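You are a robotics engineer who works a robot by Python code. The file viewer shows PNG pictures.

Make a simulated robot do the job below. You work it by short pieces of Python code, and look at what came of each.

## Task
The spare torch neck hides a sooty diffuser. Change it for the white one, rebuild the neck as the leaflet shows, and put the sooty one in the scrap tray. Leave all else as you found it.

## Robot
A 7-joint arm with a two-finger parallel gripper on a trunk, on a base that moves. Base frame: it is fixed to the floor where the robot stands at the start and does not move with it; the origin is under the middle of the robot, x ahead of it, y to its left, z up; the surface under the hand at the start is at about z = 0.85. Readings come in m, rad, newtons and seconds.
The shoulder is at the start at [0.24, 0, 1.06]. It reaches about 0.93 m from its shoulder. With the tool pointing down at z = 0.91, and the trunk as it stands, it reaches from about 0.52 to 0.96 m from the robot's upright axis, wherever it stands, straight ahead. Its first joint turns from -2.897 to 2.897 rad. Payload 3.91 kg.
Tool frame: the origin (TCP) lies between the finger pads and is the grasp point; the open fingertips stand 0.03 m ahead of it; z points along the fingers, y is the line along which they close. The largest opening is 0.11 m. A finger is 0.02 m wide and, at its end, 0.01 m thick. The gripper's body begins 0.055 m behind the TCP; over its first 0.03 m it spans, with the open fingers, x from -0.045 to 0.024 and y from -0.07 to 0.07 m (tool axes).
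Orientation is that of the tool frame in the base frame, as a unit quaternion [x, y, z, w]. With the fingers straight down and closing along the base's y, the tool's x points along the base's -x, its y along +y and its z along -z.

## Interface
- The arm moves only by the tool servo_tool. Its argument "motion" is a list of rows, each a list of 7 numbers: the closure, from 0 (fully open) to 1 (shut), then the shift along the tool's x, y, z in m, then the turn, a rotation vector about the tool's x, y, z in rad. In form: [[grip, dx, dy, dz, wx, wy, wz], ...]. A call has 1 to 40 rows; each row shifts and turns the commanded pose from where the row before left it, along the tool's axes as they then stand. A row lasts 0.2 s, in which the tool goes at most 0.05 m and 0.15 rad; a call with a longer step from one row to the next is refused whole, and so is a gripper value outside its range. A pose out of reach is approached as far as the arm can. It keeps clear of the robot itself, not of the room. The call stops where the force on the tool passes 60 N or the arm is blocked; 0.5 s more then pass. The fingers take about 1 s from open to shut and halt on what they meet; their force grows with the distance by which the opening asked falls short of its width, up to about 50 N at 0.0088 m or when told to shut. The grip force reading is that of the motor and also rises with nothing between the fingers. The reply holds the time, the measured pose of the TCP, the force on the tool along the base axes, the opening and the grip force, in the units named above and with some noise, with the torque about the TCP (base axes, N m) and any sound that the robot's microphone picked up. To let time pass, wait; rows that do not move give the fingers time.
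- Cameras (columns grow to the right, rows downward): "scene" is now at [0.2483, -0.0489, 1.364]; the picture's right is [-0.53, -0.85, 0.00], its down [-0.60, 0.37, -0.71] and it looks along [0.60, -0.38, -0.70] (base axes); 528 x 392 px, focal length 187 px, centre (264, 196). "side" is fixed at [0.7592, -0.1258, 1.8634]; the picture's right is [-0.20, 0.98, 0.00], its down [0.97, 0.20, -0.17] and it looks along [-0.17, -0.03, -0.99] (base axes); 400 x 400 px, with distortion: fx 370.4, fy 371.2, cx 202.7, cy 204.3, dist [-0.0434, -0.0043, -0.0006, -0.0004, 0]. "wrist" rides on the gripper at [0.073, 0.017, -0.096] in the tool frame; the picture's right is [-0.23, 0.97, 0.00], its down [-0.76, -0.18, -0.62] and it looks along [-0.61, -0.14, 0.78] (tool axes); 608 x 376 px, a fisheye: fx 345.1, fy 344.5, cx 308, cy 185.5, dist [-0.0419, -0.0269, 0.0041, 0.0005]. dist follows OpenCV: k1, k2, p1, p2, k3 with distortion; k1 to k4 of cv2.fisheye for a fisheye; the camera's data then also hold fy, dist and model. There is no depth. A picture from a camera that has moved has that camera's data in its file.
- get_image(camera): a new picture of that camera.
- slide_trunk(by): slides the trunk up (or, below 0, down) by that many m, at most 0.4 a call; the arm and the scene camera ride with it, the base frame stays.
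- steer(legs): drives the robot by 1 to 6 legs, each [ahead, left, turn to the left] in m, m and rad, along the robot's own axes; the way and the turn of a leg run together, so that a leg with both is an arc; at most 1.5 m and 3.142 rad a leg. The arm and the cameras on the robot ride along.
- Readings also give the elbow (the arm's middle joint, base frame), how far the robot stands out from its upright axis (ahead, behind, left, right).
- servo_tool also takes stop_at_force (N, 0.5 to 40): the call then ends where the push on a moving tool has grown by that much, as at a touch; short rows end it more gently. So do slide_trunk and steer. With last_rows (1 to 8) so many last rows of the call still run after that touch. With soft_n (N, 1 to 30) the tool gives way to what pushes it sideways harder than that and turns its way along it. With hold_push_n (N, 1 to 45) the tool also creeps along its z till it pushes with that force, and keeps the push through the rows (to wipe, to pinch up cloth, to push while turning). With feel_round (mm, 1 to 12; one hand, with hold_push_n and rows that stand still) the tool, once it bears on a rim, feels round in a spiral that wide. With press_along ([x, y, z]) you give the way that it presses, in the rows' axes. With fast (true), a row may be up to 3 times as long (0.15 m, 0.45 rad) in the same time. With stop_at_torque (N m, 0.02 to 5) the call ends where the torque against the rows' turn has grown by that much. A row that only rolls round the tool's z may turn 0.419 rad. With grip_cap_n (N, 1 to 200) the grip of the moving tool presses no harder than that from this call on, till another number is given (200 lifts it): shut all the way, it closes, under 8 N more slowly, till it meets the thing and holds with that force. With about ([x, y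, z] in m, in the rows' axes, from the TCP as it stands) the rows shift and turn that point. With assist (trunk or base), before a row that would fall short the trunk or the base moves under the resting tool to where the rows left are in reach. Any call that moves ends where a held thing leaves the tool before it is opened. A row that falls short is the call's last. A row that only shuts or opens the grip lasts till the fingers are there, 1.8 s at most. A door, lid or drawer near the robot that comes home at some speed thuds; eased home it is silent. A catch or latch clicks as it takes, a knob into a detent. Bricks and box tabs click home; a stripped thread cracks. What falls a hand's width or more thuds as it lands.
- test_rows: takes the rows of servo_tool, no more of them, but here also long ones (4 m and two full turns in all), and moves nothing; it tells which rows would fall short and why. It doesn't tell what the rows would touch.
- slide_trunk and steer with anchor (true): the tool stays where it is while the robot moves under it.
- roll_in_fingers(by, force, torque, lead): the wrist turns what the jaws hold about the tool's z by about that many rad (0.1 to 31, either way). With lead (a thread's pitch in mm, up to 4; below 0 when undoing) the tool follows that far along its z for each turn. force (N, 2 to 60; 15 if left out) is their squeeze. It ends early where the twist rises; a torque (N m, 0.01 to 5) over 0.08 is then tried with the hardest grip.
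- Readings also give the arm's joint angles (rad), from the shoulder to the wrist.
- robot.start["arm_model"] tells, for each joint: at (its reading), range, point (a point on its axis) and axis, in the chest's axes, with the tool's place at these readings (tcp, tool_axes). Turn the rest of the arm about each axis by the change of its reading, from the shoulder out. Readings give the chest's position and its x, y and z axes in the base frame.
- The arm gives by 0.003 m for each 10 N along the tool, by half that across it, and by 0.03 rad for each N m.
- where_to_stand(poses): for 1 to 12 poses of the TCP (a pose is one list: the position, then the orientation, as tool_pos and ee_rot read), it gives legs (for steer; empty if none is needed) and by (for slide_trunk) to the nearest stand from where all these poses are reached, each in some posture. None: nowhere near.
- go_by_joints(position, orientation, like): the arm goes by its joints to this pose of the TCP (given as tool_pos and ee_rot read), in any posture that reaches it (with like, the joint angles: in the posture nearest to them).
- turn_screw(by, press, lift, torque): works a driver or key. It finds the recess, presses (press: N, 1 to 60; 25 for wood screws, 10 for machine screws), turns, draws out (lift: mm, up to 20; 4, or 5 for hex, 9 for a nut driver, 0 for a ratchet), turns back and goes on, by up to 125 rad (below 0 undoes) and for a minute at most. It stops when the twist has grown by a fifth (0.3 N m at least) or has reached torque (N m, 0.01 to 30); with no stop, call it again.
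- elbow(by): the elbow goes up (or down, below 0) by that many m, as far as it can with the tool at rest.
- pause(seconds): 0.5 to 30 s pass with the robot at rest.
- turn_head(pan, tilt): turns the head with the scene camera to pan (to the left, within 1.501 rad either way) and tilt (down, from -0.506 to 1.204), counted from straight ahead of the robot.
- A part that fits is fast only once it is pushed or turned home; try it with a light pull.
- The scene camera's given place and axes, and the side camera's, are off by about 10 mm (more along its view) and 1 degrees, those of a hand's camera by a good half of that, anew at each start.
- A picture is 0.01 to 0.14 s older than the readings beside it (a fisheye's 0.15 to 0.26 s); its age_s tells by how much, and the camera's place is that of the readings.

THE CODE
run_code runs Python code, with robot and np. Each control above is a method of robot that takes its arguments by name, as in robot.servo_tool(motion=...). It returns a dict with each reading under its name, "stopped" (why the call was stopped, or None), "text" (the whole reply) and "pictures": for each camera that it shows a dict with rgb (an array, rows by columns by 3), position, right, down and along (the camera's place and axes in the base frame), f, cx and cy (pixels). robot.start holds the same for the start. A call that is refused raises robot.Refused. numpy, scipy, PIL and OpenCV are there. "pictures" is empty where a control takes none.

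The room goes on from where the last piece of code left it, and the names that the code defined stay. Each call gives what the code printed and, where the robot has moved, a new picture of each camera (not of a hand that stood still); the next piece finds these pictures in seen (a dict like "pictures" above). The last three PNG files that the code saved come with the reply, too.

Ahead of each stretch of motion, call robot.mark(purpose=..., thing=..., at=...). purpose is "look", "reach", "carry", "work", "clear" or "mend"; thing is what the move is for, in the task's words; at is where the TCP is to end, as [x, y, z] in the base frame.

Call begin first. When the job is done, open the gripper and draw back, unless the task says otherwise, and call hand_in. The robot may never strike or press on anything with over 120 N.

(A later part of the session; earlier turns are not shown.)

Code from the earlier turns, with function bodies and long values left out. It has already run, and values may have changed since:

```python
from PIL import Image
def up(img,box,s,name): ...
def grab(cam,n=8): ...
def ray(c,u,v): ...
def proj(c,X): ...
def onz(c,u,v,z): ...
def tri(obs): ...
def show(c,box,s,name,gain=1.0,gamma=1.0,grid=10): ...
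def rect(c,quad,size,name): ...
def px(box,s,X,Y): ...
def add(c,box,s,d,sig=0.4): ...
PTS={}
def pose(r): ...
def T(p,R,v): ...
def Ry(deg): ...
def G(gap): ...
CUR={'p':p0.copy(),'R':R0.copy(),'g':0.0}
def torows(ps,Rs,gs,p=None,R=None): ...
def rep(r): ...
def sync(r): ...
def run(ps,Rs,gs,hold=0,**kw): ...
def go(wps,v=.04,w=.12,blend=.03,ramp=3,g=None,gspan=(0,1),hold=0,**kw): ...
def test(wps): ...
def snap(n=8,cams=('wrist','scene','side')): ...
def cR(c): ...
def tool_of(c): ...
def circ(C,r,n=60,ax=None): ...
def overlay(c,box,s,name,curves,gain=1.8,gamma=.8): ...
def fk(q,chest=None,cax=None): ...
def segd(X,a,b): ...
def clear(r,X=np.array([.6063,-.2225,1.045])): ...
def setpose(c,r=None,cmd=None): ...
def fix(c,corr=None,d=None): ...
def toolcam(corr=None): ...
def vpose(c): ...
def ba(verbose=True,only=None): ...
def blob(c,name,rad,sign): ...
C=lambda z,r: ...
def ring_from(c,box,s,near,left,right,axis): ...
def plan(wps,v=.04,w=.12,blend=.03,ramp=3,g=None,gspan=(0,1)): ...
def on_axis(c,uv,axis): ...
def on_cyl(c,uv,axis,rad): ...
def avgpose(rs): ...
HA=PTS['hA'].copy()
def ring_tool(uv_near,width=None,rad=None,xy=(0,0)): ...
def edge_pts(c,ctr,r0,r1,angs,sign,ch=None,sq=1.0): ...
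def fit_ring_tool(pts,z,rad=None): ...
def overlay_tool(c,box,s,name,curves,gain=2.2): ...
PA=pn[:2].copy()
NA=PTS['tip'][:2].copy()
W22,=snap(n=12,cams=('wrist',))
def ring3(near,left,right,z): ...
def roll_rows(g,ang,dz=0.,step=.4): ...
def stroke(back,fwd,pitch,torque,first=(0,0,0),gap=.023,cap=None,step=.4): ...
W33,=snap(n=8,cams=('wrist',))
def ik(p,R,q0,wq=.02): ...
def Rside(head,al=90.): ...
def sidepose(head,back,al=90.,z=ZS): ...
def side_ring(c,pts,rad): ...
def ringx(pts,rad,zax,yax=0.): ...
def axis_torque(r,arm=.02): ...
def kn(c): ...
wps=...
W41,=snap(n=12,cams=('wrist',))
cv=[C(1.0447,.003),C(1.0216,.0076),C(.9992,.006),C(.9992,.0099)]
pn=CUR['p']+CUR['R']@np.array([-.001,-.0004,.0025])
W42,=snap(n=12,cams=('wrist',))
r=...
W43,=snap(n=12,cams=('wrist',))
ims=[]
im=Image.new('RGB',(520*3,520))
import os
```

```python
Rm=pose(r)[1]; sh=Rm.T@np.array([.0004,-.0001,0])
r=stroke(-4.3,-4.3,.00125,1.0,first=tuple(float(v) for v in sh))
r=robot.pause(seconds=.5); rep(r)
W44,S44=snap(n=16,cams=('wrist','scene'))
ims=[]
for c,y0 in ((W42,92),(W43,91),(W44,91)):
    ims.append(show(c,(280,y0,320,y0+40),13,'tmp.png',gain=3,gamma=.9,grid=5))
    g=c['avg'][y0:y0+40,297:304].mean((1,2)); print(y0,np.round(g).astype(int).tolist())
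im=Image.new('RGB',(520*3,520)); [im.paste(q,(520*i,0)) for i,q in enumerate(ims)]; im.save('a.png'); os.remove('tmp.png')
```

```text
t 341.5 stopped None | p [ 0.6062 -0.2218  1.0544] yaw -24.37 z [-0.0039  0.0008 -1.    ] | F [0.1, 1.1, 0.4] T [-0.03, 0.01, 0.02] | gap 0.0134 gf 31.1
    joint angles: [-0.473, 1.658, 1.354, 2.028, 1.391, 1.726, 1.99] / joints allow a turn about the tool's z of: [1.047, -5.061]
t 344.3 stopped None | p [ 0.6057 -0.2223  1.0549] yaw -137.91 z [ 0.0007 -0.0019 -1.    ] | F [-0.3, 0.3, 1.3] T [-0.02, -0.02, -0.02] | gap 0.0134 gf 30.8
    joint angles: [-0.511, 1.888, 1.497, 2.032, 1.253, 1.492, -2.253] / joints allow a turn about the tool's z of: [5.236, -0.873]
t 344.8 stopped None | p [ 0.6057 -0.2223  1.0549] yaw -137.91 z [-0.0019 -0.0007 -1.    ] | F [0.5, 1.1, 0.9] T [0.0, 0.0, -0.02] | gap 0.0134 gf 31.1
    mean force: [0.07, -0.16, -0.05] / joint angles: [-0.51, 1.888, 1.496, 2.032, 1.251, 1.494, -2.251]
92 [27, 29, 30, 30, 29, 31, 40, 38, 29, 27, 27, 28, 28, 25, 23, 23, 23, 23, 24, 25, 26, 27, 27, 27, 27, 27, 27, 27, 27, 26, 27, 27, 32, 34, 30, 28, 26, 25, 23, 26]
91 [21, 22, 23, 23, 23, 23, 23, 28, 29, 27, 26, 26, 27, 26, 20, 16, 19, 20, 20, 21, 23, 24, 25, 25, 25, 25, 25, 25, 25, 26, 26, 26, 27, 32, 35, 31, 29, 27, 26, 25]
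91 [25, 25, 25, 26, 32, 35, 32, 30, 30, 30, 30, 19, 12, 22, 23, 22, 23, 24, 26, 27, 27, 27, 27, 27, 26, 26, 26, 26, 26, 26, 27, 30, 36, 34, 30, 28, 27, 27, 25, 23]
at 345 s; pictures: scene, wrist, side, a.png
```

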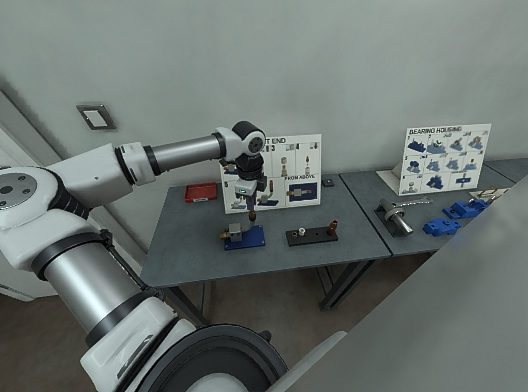

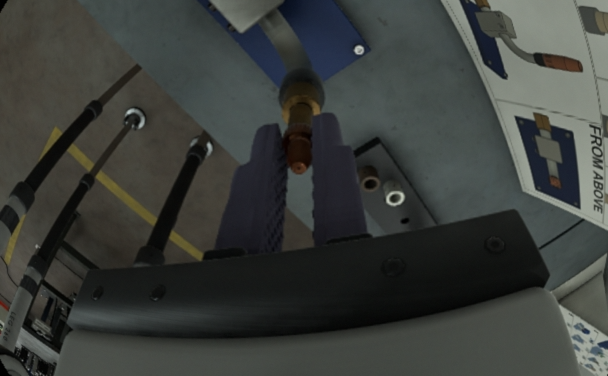

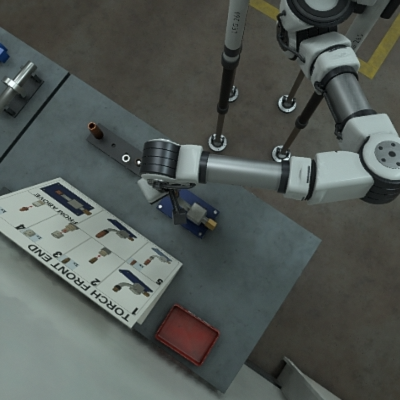

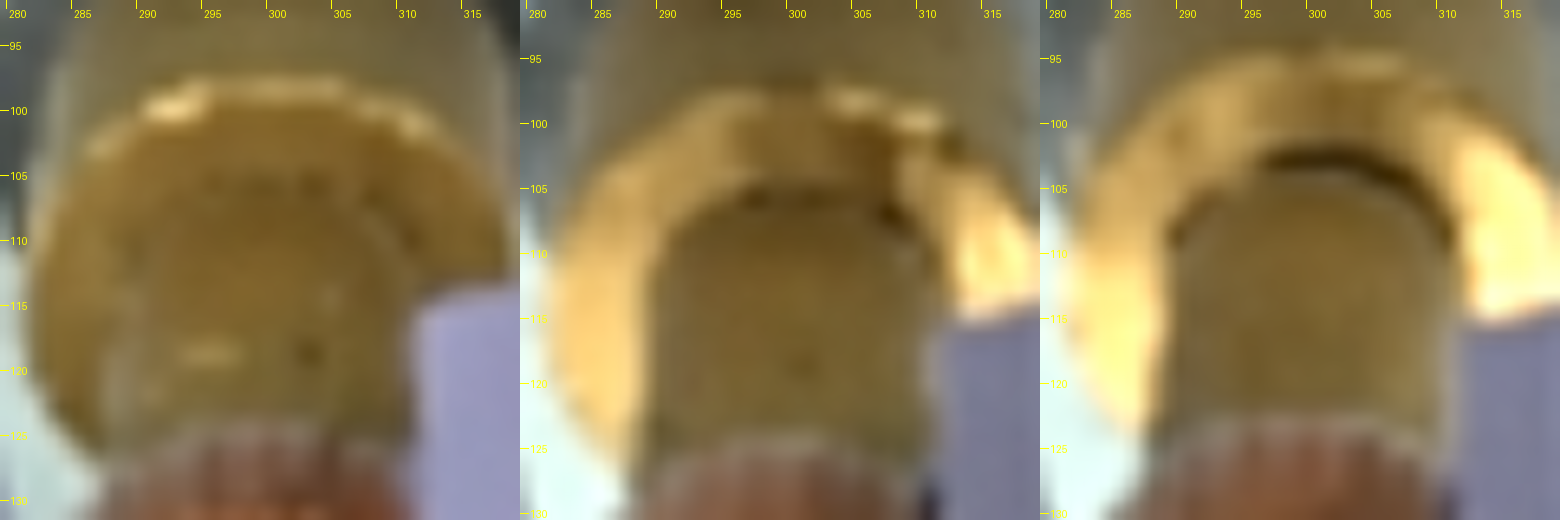

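```python
robot.mark(purpose='mend',thing='tip holder that came out with the contact tip',at=[*NA,1.059])
for k in range(3):
    r=stroke(-4.4,-4.4,.0015,1.0,cap=25)
    if r['stopped']: break
W45,=snap(n=8,cams=('wrist',))
show(W45,(270,75,330,190),9,'a.png',gain=2.4,gamma=.8,grid=5)
```

```text
t 349.3 stopped None | p [ 0.6061 -0.2226  1.0539] yaw -30.27 z [ 0.0025  0.0014 -1.    ] | F [-0.5, 0.0, 0.4] T [0.02, -0.01, -0.04] | gap 0.0135 gf 24.6
    joint angles: [-0.471, 1.646, 1.351, 2.03, 1.405, 1.735, 2.087] / joints allow a turn about the tool's z of: [0.873, -5.236]
t 352.1 stopped None | p [ 0.605  -0.2219  1.0549] yaw -137.91 z [-0.0019 -0.0007 -1.    ] | F [-0.5, -0.7, 0.7] T [-0.05, 0.02, 0.0] | gap 0.0135 gf 24.5
    joint angles: [-0.511, 1.906, 1.506, 2.032, 1.241, 1.478, -2.251] / joints allow a turn about the tool's z of: [5.236, -0.873]
t 356.5 stopped None | p [ 0.6062 -0.2224  1.0565] yaw -30.27 z [-0.0044 -0.0009 -1.    ] | F [-0.5, -0.3, 0.2] T [-0.01, 0.01, -0.01] | gap 0.0134 gf 24.0
    joint angles: [-0.475, 1.651, 1.354, 2.028, 1.396, 1.726, 2.094] / joints allow a turn about the tool's z of: [0.873, -5.236]
t 359.4 stopped None | p [ 0.6051 -0.2227  1.0554] yaw -138.16 z [-0.0007  0.0019 -1.    ] | F [-1.4, -0.4, 0.5] T [-0.05, 0.04, 0.0] | gap 0.0135 gf 25.0
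    joint angles: [-0.511, 1.916, 1.504, 2.03, 1.23, 1.475, -2.244] / joints allow a turn about the tool's z of: [5.236, -0.873]
t 363.9 stopped None | p [ 0.6055 -0.2225  1.0556] yaw -30.02 z [-0.001  -0.0039 -1.    ] | F [0.1, -0.6, 0.1] T [0.01, 0.0, 0.01] | gap 0.0135 gf 24.5
    joint angles: [-0.475, 1.663, 1.351, 2.028, 1.388, 1.723, 2.091] / joints allow a turn about the tool's z of: [0.873, -5.236]
t 366.8 stopped None | p [ 0.6059 -0.2215  1.0566] yaw -138.06 z [ 0.  0. -1.] | F [-0.4, -0.3, -0.1] T [0.02, 0.01, -0.01] | gap 0.0134 gf 23.6
    joint angles: [-0.511, 1.918, 1.503, 2.028, 1.227, 1.478, -2.244] / joints allow a turn about the tool's z of: [5.236, -0.873]
at 367 s; pictures: scene, wrist, side, a.png
```

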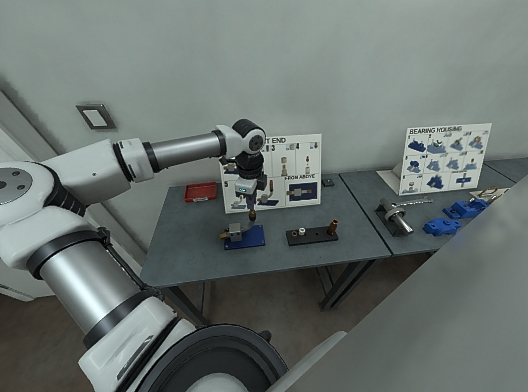

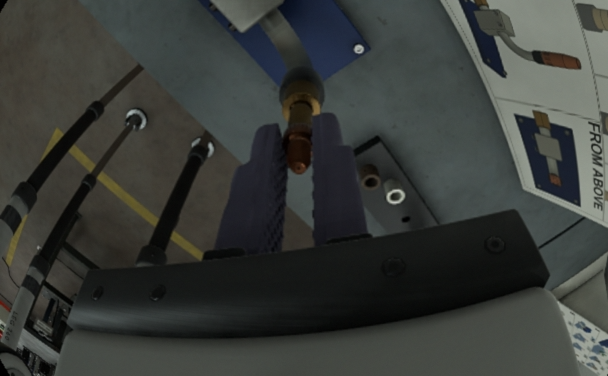

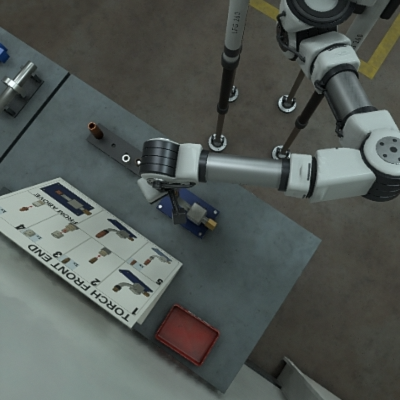

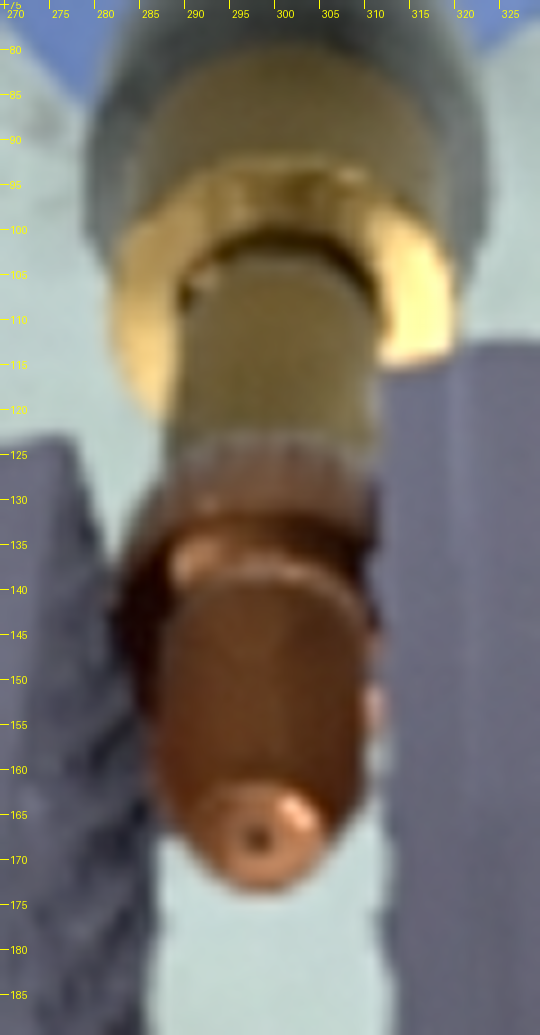

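```python
r=stroke(-4.7,-4.9,.0015,1.0,first=(0,0,.0025),cap=30)
r=robot.servo_tool(motion=[[1,0,0,-.0015,0,0,0]]*3+[[1,0,0,-.004,0,0,0]]*2+[[1,0,0,0,0,0,0]]*2,stop_at_force=5); rep(r)
W46,=snap(n=12,cams=('wrist',)); print(tool_of(W46)[0])
show(W46,(270,65,330,190),9,'a.png',gain=2.4,gamma=.8,grid=5)
```

```text
t 372.0 stopped None | p [ 0.6068 -0.2218  1.0553] yaw -47.54 z [-0.0008 -0.0018 -1.    ] | F [-0.2, 0.3, -0.3] T [-0.02, -0.02, 0.01] | gap 0.0134 gf 27.7
    joint angles: [-0.483, 1.702, 1.382, 2.03, 1.367, 1.681, 2.4] / joints allow a turn about the tool's z of: [0.524, -5.411]
t 375.3 stopped None | p [ 0.6052 -0.2226  1.0556] yaw -126.26 z [-0.0081  0.0026 -1.    ] | F [0.9, -0.4, -0.7] T [0.0, -0.05, 0.03] | gap 0.0134 gf 27.7
    joint angles: [-0.51, 1.923, 1.511, 2.025, 1.222, 1.471, -2.443] / joints allow a turn about the tool's z of: [5.411, -0.524]
t 377.0 stopped None | p [ 0.6061 -0.2223  1.0694] yaw -126.61 z [-0.0063  0.0036 -1.    ] | F [0.1, 0.7, -1.0] T [0.0, 0.0, -0.04] | gap 0.0134 gf 27.8
    mean force: [-0.35, 0.35, -0.4] / joint angles: [-0.511, 1.916, 1.471, 2.012, 1.211, 1.513, -2.438] / joints allow a turn about the tool's z of: [5.411, -0.524]
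[ 0.60553263 -0.22211897  1.068261  ]
at 377 s; pictures: scene, wrist, side, a.png
```

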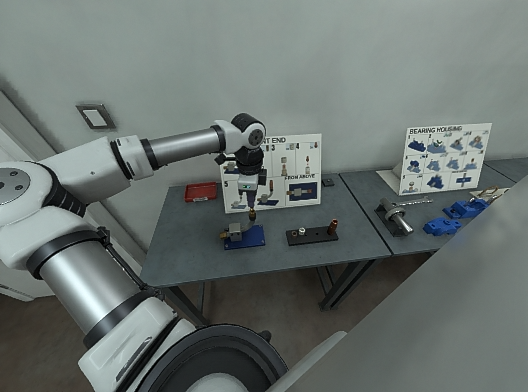

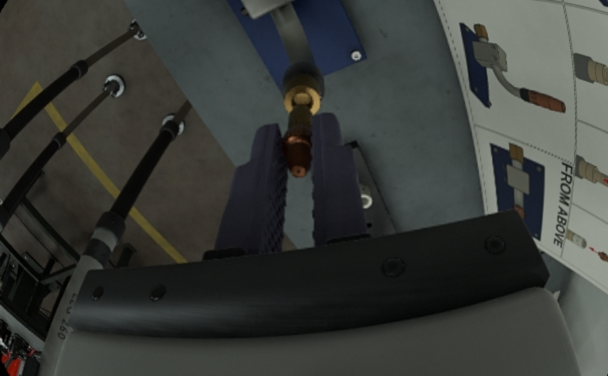

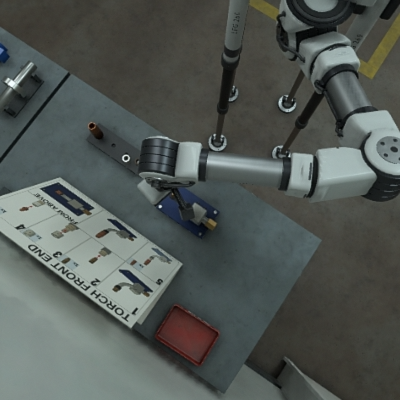

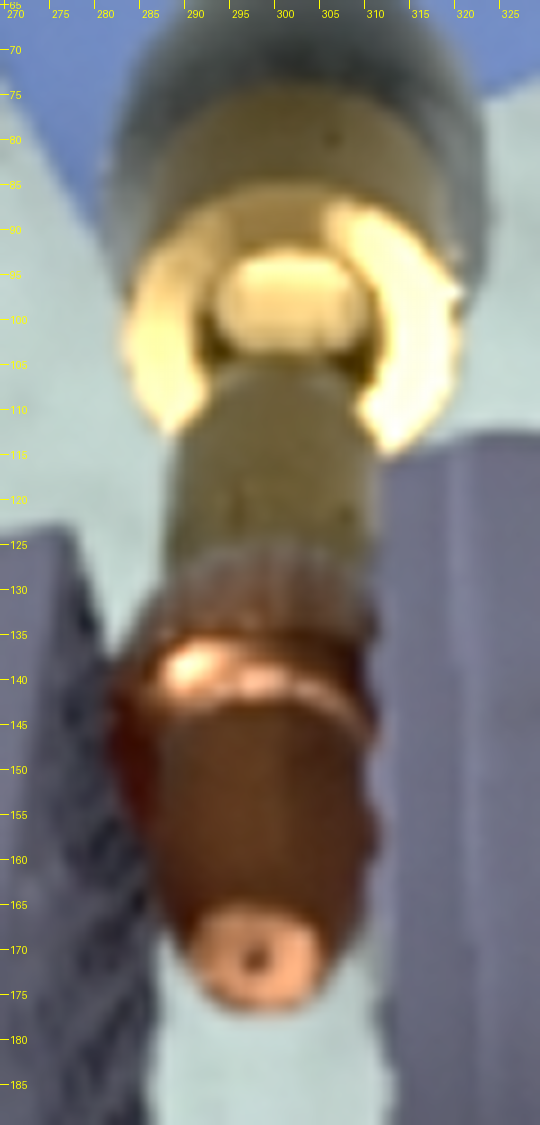

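```python
CUR['p']=np.array([.6058,-.2222,1.0688]); CUR['R']=Ry(233.5); CUR['g']=1.
robot.mark(purpose='mend',thing='tip holder that came out with the contact tip',at=[*PA,.9155])
r=go([([*NA,1.095],Ry(225)),([.53,-.35,1.06],Ry(135)),([*PA,.985],Ry(66.5)),([*PA,.931],Ry(66.5))],v=.035,w=.145,blend=.02,hold=2)
W47,=snap(n=12,cams=('wrist',)); W47['cmd']=(CUR['p'].copy(),CUR['R'].copy()); clear(r,np.array([.6057,-.222,1.0]))
e=edge_pts(W47,(301.5,101.5),6,14,np.r_[np.arange(-140,15,10),180],1)
fix(W47); z=vpose(W47)[0][2]-.8638; print(z,fit_ring_tool(e,z))
show(W47,(275,85,325,185),11,'a.png',gain=3,gamma=.8,grid=5)
```

```text
t 382.2 stopped None | p [ 0.4809 -0.4286  0.9296] yaw 66.59 z [-0.0039  0.0022 -1.    ] | F [-0.3, 0.6, 0.4] T [0.05, 0.03, 0.02] | gap 0.0134 gf 27.6
    mean force: [-0.22, 0.03, -0.94] / joint angles: [0.141, 1.564, 1.63, 1.838, 1.592, 1.517, 0.002] / joints allow a turn about the tool's z of: [2.967, -2.967]
elbow [0.5924, -0.0893, 1.1577] pts [[0.348, -0.015, 1.159], [0.592, -0.085, 1.156], [0.579, -0.205, 1.148], [0.482, -0.429, 1.135], [0.482, -0.429, 1.065]]
dist to neck top [np.float64(0.367), np.float64(0.207), np.float64(0.152), np.float64(0.151), np.float64(0.25)]
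0.06597447452903349 (array([ 0.46, -1.26,  5.5 ]), np.float64(0.12))
at 382 s; pictures: scene, wrist, side, a.png
```

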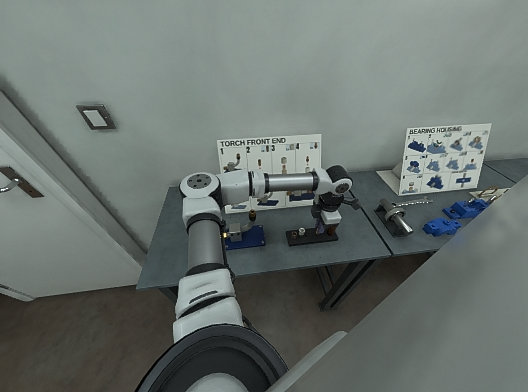

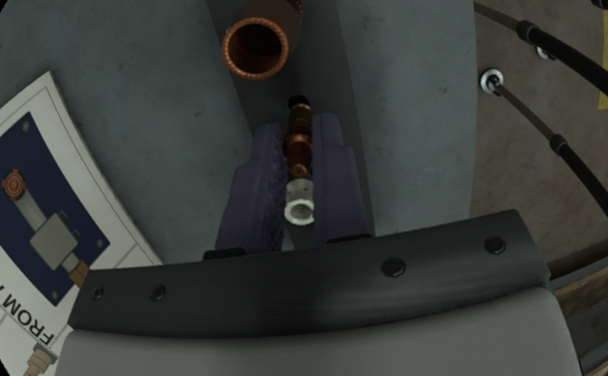

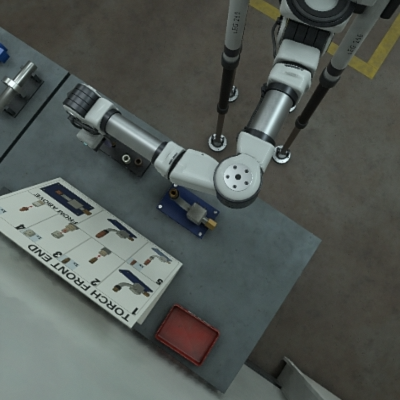

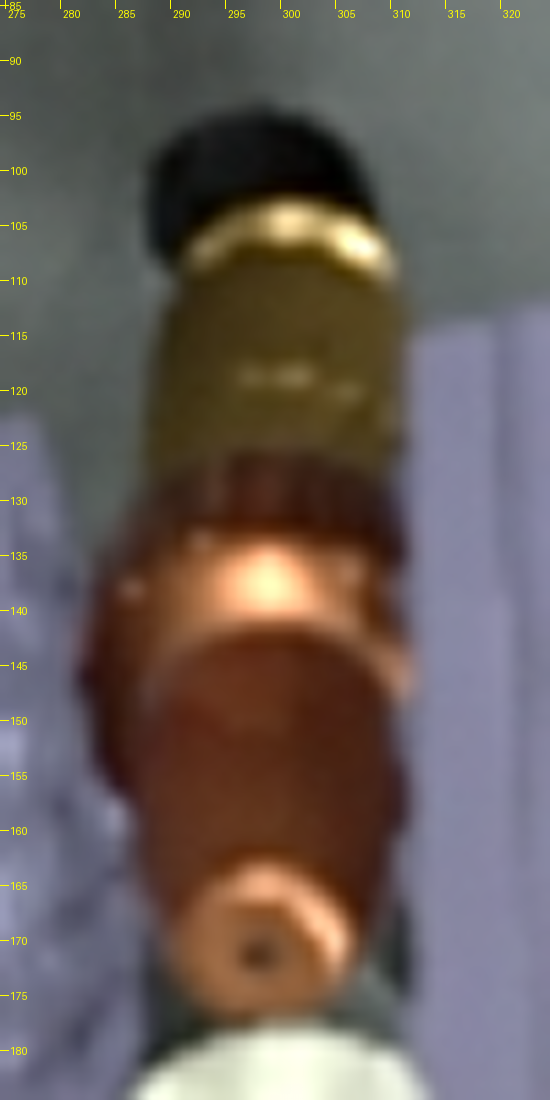

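```python
pn=CUR['p']+CUR['R']@np.array([.0005,-.0011,0]); PA=pn[:2].copy(); print(PA)
ps=[np.array([*PA,z]) for z in (.928,.924,.9215,.9195,.9175,.916,.9145,.913,.9115,.910)]
r=run(ps,[Ry(66.5)]*len(ps),[1]*len(ps),stop_at_force=3)
W48,=snap(n=12,cams=('wrist',)); print(tool_of(W48)[0])
show(W48,(275,85,325,185),11,'a.png',gain=3,gamma=.8,grid=5)
```

```text
[ 0.48257954 -0.43074917]
t 384.4 stopped stopped in row 8: the force on the tool changed by as much as was asked; the commanded pose now lies on the row's line, as far along as the tool got | p [ 0.4822 -0.4293  0.9164] yaw 66.59 z [-0.0039  0.0022 -1.    ] | F [0.2, -0.2, 0.4] T [0.01, 0.02, -0.01] | gap 0.0134 gf 28.1
    joint angles: [0.143, 1.548, 1.653, 1.829, 1.613, 1.497, 0.005] / joints allow a turn about the tool's z of: [2.967, -2.967] / stopped in row 8: the force on the tool changed by as much as was asked; the commanded pose now lies on the row's line, as far along as the tool got
[ 0.48142038 -0.42928299  0.91544845]
at 384 s; pictures: scene, wrist, side, a.png
```

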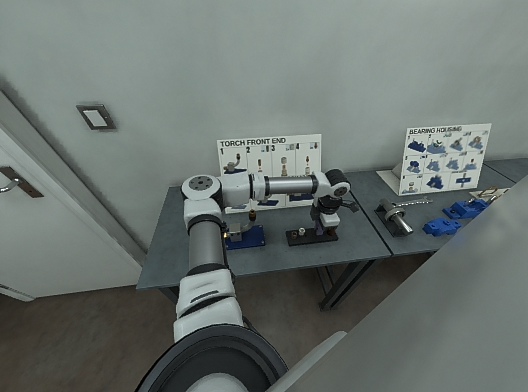

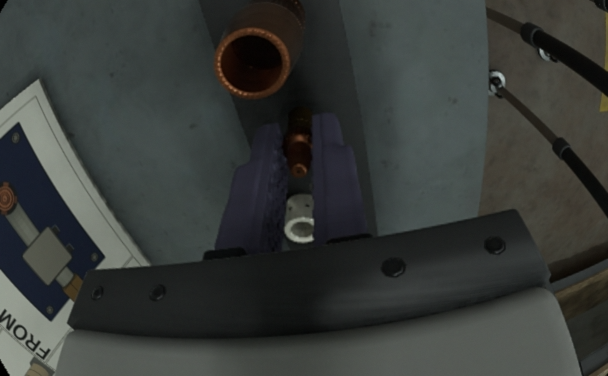

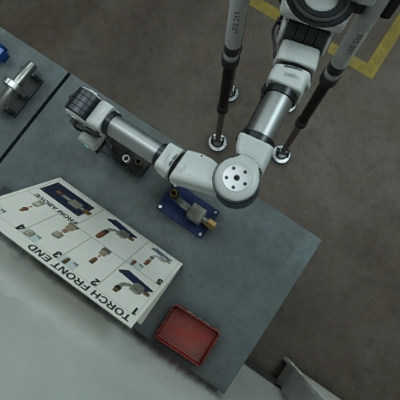

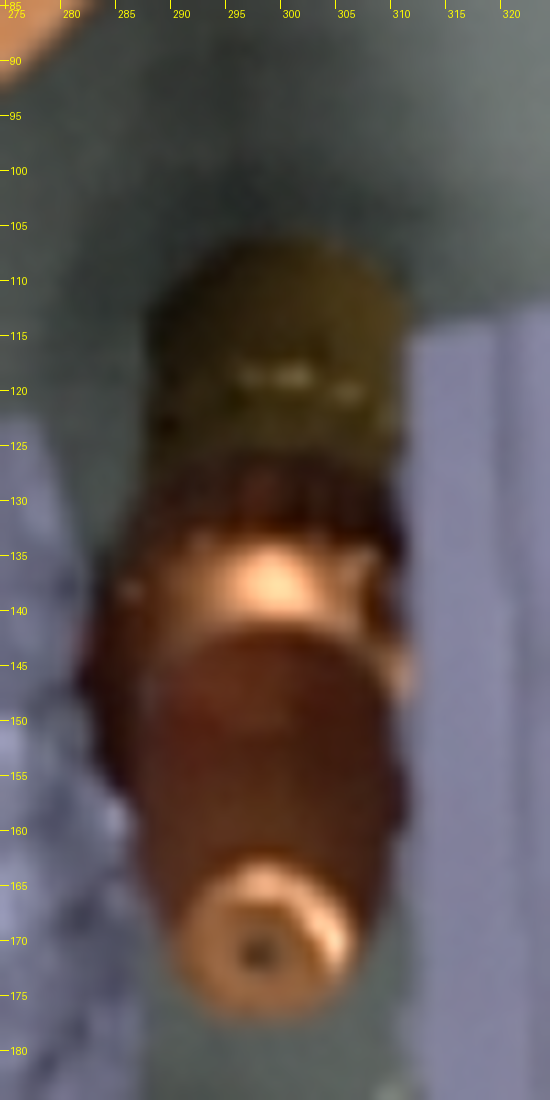

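```python
ZA=.916; CUR['p']=np.array([*PA,ZA]); CUR['R']=Ry(66.5)
robot.mark(purpose='clear',thing='contact tip with its holder',at=[*PA,.955])
r=robot.servo_tool(motion=[[G(.032),0,0,0,0,0,0]]); CUR['g']=G(.032); rep(r)
WD=PTS['wd'][:2]+(PA-HA[:2])
robot.mark(purpose='reach',thing='white diffuser',at=[*WD,.898])
r=go([([*PA,.96],Ry(66.5)),([*WD,.96],Ry(66.5)),([*WD,.92],Ry(66.5))],v=.025,blend=.02,hold=2)
W49,=snap(n=12,cams=('wrist',)); W49['cmd']=(CUR['p'].copy(),CUR['R'].copy()); fix(W49)
z=vpose(W49)[0][2]-.884; ctr=proj(toolcam(),[0,0,z])[0]; print(z,ctr)
e=edge_pts(W49,ctr,17,28,np.arange(-10,191,10),-1,sq=.88); print('outer',fit_ring_tool(e,z))
e2=edge_pts(W49,ctr,9,18,np.arange(0,360,10),1,sq=.88); print('bore',fit_ring_tool(e2,z))
show(W49,(255,20,365,200),6,'a.png',gain=1.5,gamma=.8)
```

```text
t 385.1 stopped None | p [ 0.4823 -0.4292  0.9164] yaw 66.59 z [-0.0039  0.0022 -1.    ] | F [0.0, 0.1, 0.1] T [0.03, 0.0, -0.01] | gap 0.0315 gf 0.0
    mean force: [-0.1, -0.24, -0.04] / joint angles: [0.143, 1.548, 1.653, 1.829, 1.613, 1.497, 0.005] / joints allow a turn about the tool's z of: [2.967, -2.967]
t 387.2 stopped None | p [ 0.5167 -0.3829  0.9203] yaw 66.59 z [-0.0039  0.0022 -1.    ] | F [0.6, -0.3, 0.1] T [0.02, 0.01, -0.02] | gap 0.0315 gf 0.0
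    mean force: [0.1, 0.08, -0.28] / joint angles: [-0.01, 1.562, 1.655, 1.911, 1.606, 1.496, 0.079] / joints allow a turn about the tool's z of: [2.793, -3.142]
0.03589792642165601 [299.8537399  131.16202767]
outer (array([-0.16,  0.01, 10.04]), np.float64(0.08))
bore (array([0.13, 0.05, 6.44]), np.float64(0.26))
at 387 s; pictures: scene, wrist, side, a.png
```

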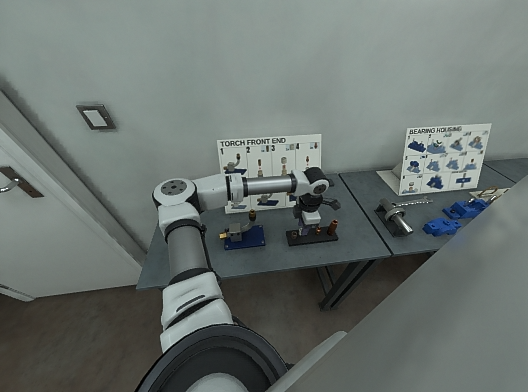

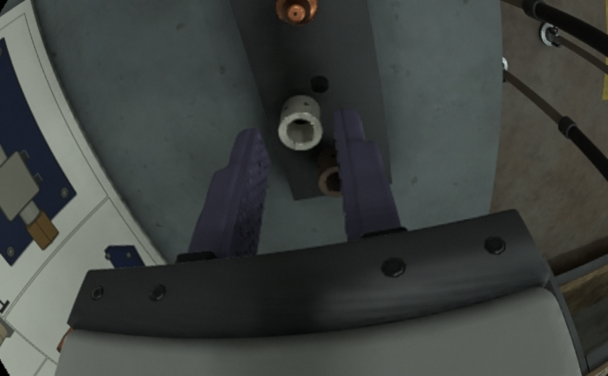

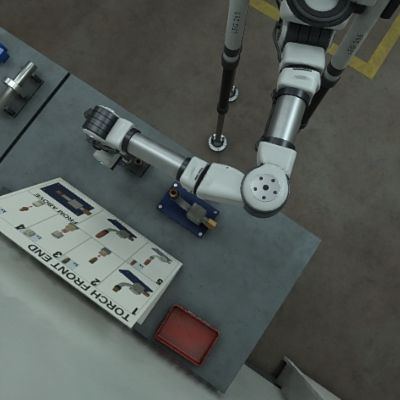

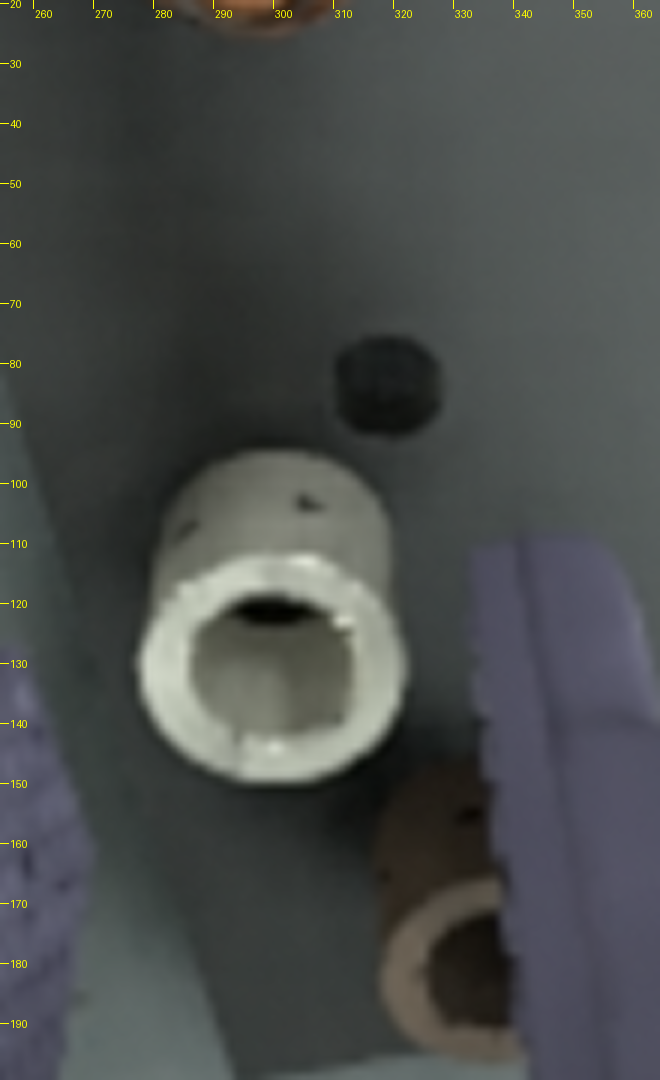

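```python
r=go([([*WD,.898],Ry(66.5))],v=.012,ramp=2)
r=robot.servo_tool(motion=[[1,0,0,0,0,0,0]]*3,grip_cap_n=10); CUR['g']=1.; rep(r)
W50,=snap(n=8,cams=('wrist',)); ZW=np.mean([pose(r)[0][2],tool_of(W50)[0][2],.898]); print(ZW)
if .017<r['finger_gap']<.021:
    NC=NA+np.array([.0002,-.0006])
    robot.mark(purpose='carry',thing='white diffuser',at=[*NA,1.032])
    r=go([([*WD,.965],Ry(66.5)),([.575,-.275,1.07],Ry(66.5)),([*NC,1.07],Ry(66.5)),([*NC,1.044],Ry(66.5))],v=.03,blend=.02,hold=2)
W51,=snap(n=16,cams=('wrist',)); W51['cmd']=(CUR['p'].copy(),CUR['R'].copy()); fix(W51); print(vpose(W51)[0])
show(W50,(268,95,332,190),10,'a.png',gain=1.6,gamma=.8,grid=5)
overlay(W51,(268,75,332,190),10,'b.png',[C(.9985,.0099)],gain=1.6)
```

```text
t 388.2 stopped None | p [ 0.5178 -0.3811  0.8983] yaw 66.59 z [-0.0039  0.0022 -1.    ] | F [0.2, 0.4, -0.1] T [-0.03, 0.0, -0.03] | gap 0.0315 gf 0.0
    joint angles: [-0.007, 1.536, 1.695, 1.904, 1.642, 1.466, 0.077] / joints allow a turn about the tool's z of: [2.793, -3.142]
t 389.9 stopped None | p [ 0.518  -0.3807  0.8984] yaw 66.59 z [-0.0011  0.0017 -1.    ] | F [0.6, 0.1, 0.1] T [0.02, 0.0, -0.01] | gap 0.0192 gf 12.8
    mean force: [-0.02, -0.06, -0.15] / joint angles: [-0.009, 1.536, 1.695, 1.906, 1.644, 1.466, 0.077] / joints allow a turn about the tool's z of: [2.793, -3.142]
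0.8980329236563422
t 393.0 stopped None | p [ 0.6057 -0.2219  1.0444] yaw 66.59 z [-0.0017 -0.0011 -1.    ] | F [0.4, -0.2, 0.0] T [0.01, -0.01, -0.03] | gap 0.0192 gf 12.6
    mean force: [0.29, -0.11, -0.61] / joint angles: [-0.48, 1.662, 1.389, 2.04, 1.407, 1.691, 0.403] / joints allow a turn about the tool's z of: [2.618, -3.491]
[ 0.60514496 -0.22192969  1.04400341]
at 393 s; pictures: scene, wrist, side, a.png, b.png
```

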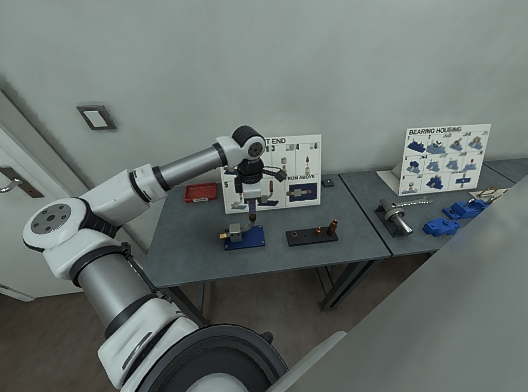

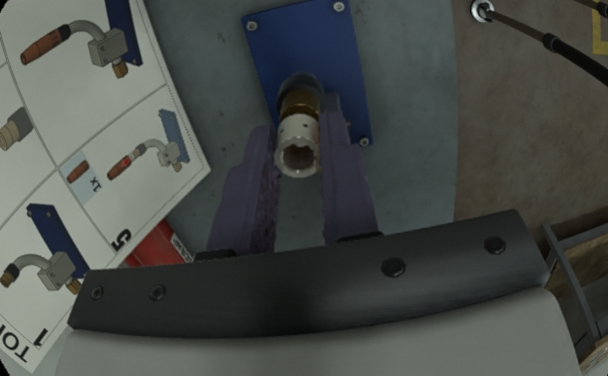

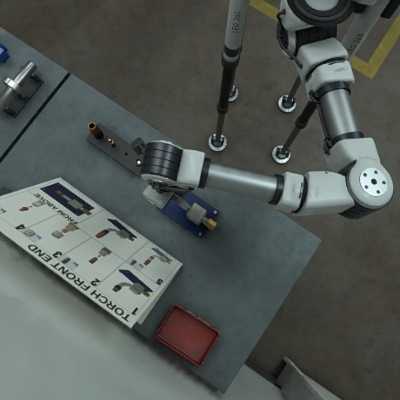

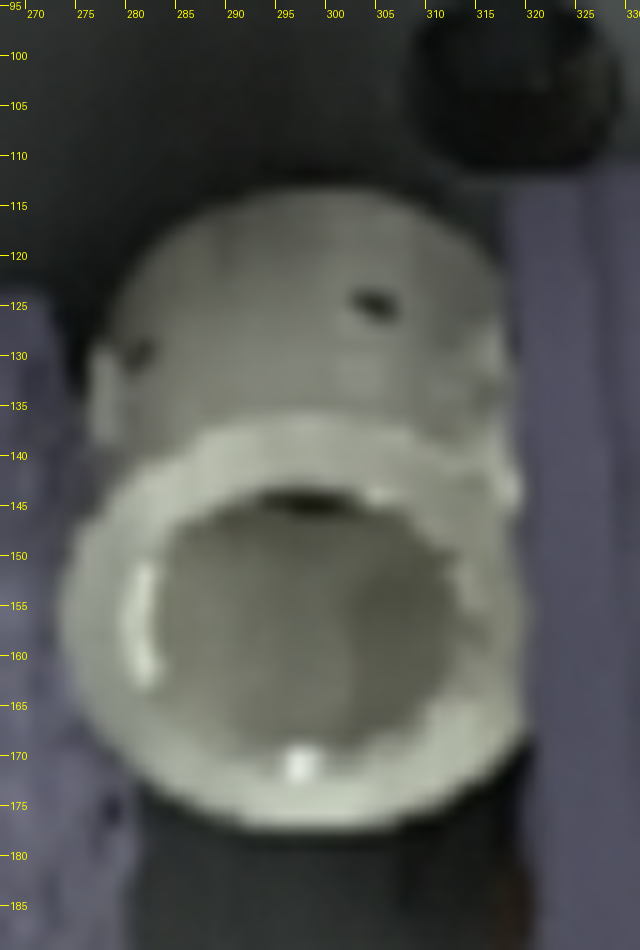

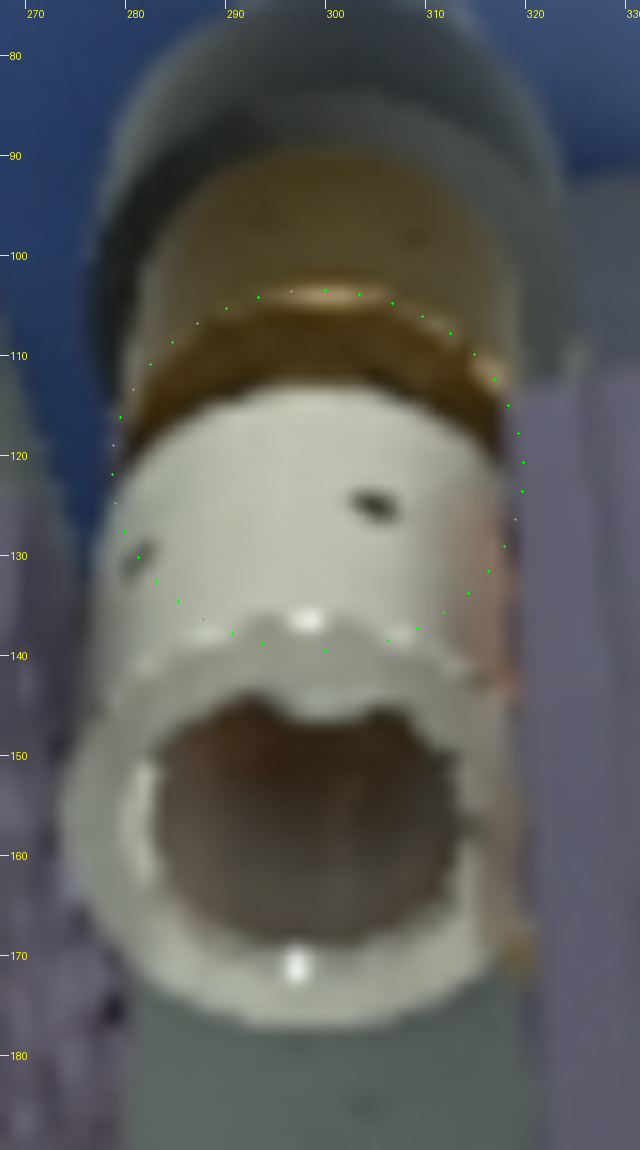

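```python
e=edge_pts(W50,(297.3,156.5),19,28,np.arange(60,261,10),-1,sq=.87); print('diffuser top',fit_ring_tool(e,.0141),fit_ring_tool(e,.0141,.01))
eb=edge_pts(W51,(298.5,132),14,26,np.arange(-160,-29,10),-1,ch=(0,0,1),sq=.87); print('diffuser bottom',fit_ring_tool(eb,.0342,.0099))
ef=edge_pts(W51,(300,105.5),13,22,np.arange(-165,-14,10),-1,ch=(1,0,-1),sq=.88)
for z in (.063,.064,.065): print('brass foot',z,fit_ring_tool(ef,z,.0099))
# neck's top edge: ridge of the glint
gl=[px((268,75),10,*q) for q in ((325,293),(410,305),(440,322),(490,372),(250,305),(200,330),(150,385))]
for z in (.0455,.0462,.047): print('neck top',z,fit_ring_tool(np.array(gl),z,.0097))
# same measure where the sooty diffuser sat
ef=edge_pts(W22,(301.5,116.5),14,23,np.arange(-165,-34,10),-1,ch=(1,0,-1),sq=.88); print('W22 brass foot',fit_ring_tool(ef,.0515,.0099))
e2=edge_pts(W22,(298.7,159),10,20,np.arange(0,360,10),1,sq=.85); print('W22 bore',fit_ring_tool(e2,.0135))
```

```text
diffuser top (array([-0.01, -0.16, 10.06]), np.float64(0.12)) (array([-0.01, -0.24,  5.  ]), np.float64(0.12))
diffuser bottom (array([ 0.19, -0.28,  5.  ]), np.float64(0.4))
brass foot 0.063 (array([-0.  , -0.35,  5.  ]), np.float64(0.15))
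brass foot 0.064 (array([-0.39, -0.46,  5.  ]), np.float64(0.14))
brass foot 0.065 (array([-0.77, -0.57,  5.  ]), np.float64(0.13))
neck top 0.0455 (array([-0.17, -0.08,  5.  ]), np.float64(0.1))
neck top 0.0462 (array([-0.48, -0.18,  5.  ]), np.float64(0.09))
neck top 0.047 (array([-0.82, -0.28,  5.  ]), np.float64(0.09))
W22 brass foot (array([-0.64,  0.47,  5.  ]), np.float64(0.15))
W22 bore (array([-0.48,  0.08,  6.58]), np.float64(0.32))
at 393 s; pictures: none, as the robot has not moved
```

```python
pn=CUR['p']+CUR['R']@np.array([-.0004,-.0001,0]); XY=pn[:2].copy()
ps=[np.array([*XY,z]) for z in (1.041,1.038,1.036,1.0345,1.0333,1.0322,1.0311,1.030,1.029,1.028)]
r=run(ps,[Ry(66.5)]*len(ps),[1]*len(ps),stop_at_force=2.5)
W52,=snap(n=16,cams=('wrist',)); print(tool_of(W52)[0])
show(W52,(268,85,332,190),10,'a.png',gain=1.8,gamma=.8,grid=5)
ef=edge_pts(W52,(300,116),14,23,np.arange(-165,-34,10),-1,ch=(1,0,-1),sq=.88); print('brass foot',fit_ring_tool(ef,.052,.0099))
```

```text
t 395.2 stopped stopped in row 9: the force on the tool changed by as much as was asked; the commanded pose now lies on the row's line, as far along as the tool got | p [ 0.6056 -0.2209  1.0314] yaw 66.59 z [-0.0011  0.0017 -1.    ] | F [0.2, 0.5, -0.8] T [0.0, 0.0, 0.0] | gap 0.0192 gf 12.5
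    joint angles: [-0.483, 1.648, 1.414, 2.049, 1.429, 1.676, 0.401] / joints allow a turn about the tool's z of: [2.618, -3.491] / stopped in row 9: the force on the tool changed by as much as was asked; the commanded pose now lies on the row's line, as far along as the tool got
[ 0.60507304 -0.22191572  1.03116883]
brass foot (array([-0.12, -0.4 ,  5.  ]), np.float64(0.08))
at 395 s; pictures: scene, wrist, side, a.png
```

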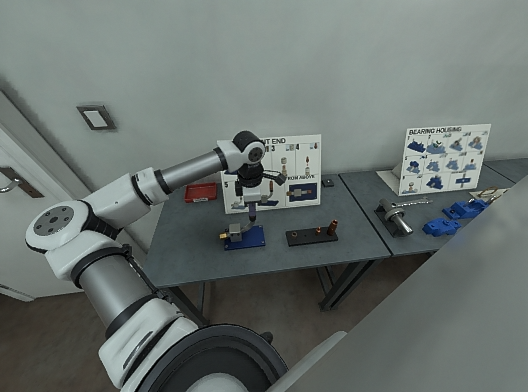

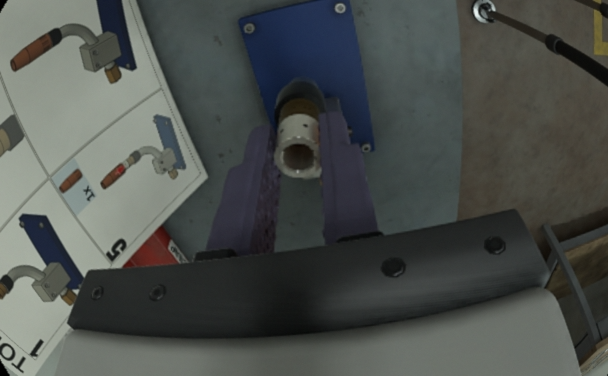

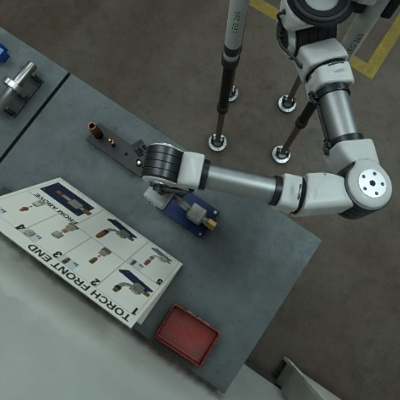

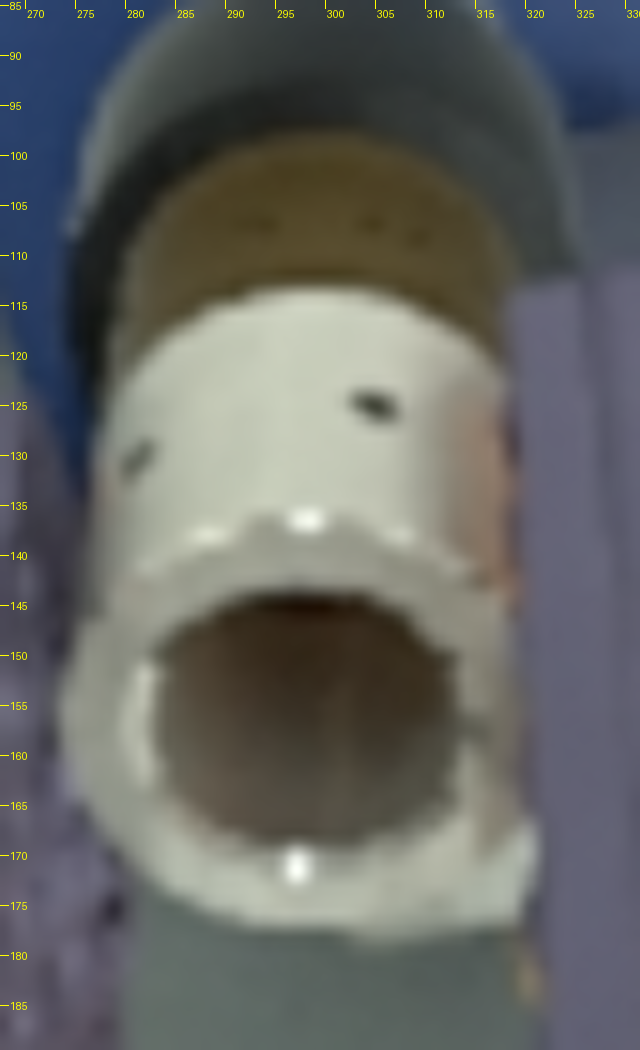

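```python
CUR['p']=np.array([*XY,1.0313]); CUR['R']=Ry(66.5)
pn=CUR['p']+CUR['R']@np.array([-.00025,-.00015,0])
r=robot.servo_tool(motion=torows([pn],[CUR['R']],[1.])+[[1,0,0,0,0,0,0]]); CUR['p']=pn
robot.mark(purpose='clear',thing='white diffuser',at=[*NA,1.07])
r=robot.servo_tool(motion=[[G(.032),0,0,0,0,0,0]]); CUR['g']=G(.032); rep(r)
W53,=snap(n=16,cams=('wrist',)); print(tool_of(W53)[0])
show(W53,(268,85,332,190),10,'a.png',gain=1.8,gamma=.8,grid=5)
ef=edge_pts(W53,(300,116),14,23,np.arange(-165,-14,10),-1,ch=(1,0,-1),sq=.88); print('brass foot',fit_ring_tool(ef,.052,.0099))
eb=edge_pts(W53,(298.5,132),14,26,np.arange(-160,-19,10),-1,ch=(0,0,1),sq=.87); print('diffuser bottom',fit_ring_tool(eb,.0342,.0099))
```

```text
t 396.5 stopped None | p [ 0.6056 -0.2209  1.0314] yaw 66.59 z [-0.0039  0.0022 -1.    ] | F [0.5, -0.6, 0.2] T [0.01, 0.01, 0.01] | gap 0.0325 gf 0.0
    mean force: [-0.27, 0.22, -0.12] / joint angles: [-0.483, 1.648, 1.414, 2.049, 1.429, 1.676, 0.401] / joints allow a turn about the tool's z of: [2.618, -3.491]
[ 0.60515183 -0.2219161   1.03115872]
brass foot (array([-0.14, -0.38,  5.  ]), np.float64(0.1))
diffuser bottom (array([ 0.17, -0.19,  5.  ]), np.float64(0.08))
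at 397 s; pictures: scene, wrist, side, a.png
```

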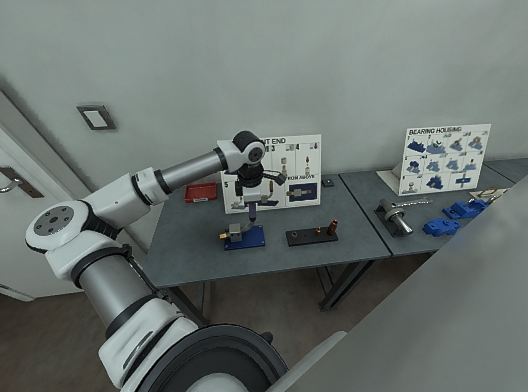

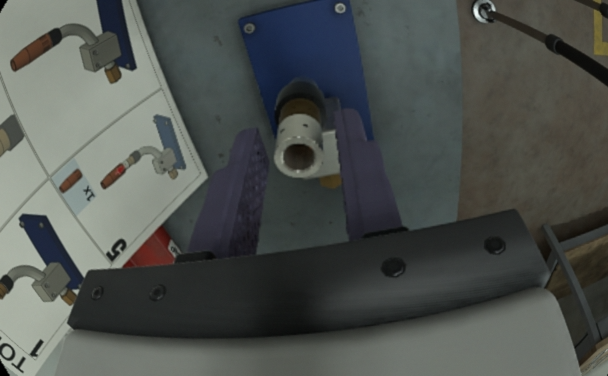

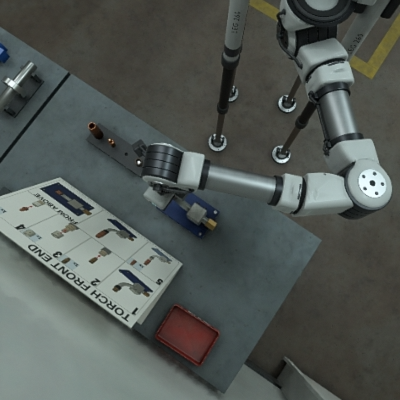

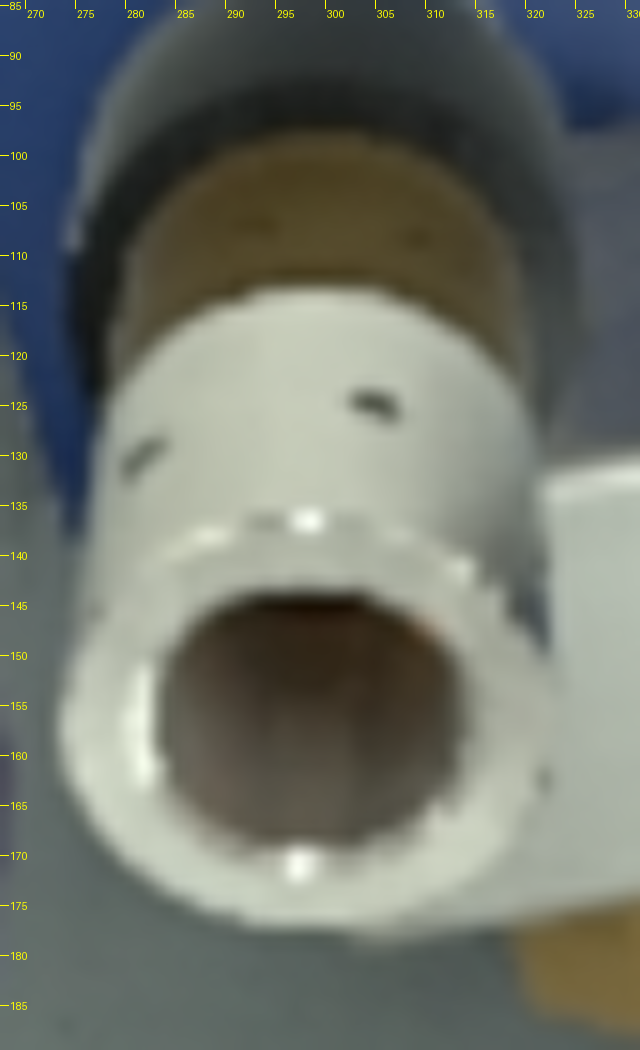

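```python
robot.mark(purpose='reach',thing='contact tip with its holder',at=[*PA,.916])
r=go([([*XY,1.085],Ry(66.5)),([.52,-.37,1.04],Ry(66.5)),([*PA,.975],Ry(66.5)),([*PA,.9158],Ry(66.5))],v=.03,blend=.02,hold=2)
W54,=snap(n=12,cams=('wrist',)); W54['cmd']=(CUR['p'].copy(),CUR['R'].copy()); fix(W54); print(vpose(W54)[0])
show(W54,(275,90,325,190),11,'a.png',gain=2.6,gamma=.8,grid=5)
```

```text
t 400.0 stopped None | p [ 0.4823 -0.4299  0.9171] yaw 66.59 z [-0.0039  0.0022 -1.    ] | F [-0.1, 0.2, -0.7] T [0.0, -0.04, -0.02] | gap 0.0325 gf 0.0
    mean force: [-0.13, 0.11, -0.09] / joint angles: [0.152, 1.634, 1.717, 1.829, 1.546, 1.414, 0.005] / joints allow a turn about the tool's z of: [2.967, -2.967]
[ 0.48250174 -0.42954863  0.91613843]
at 400 s; pictures: scene, wrist, side, a.png
```

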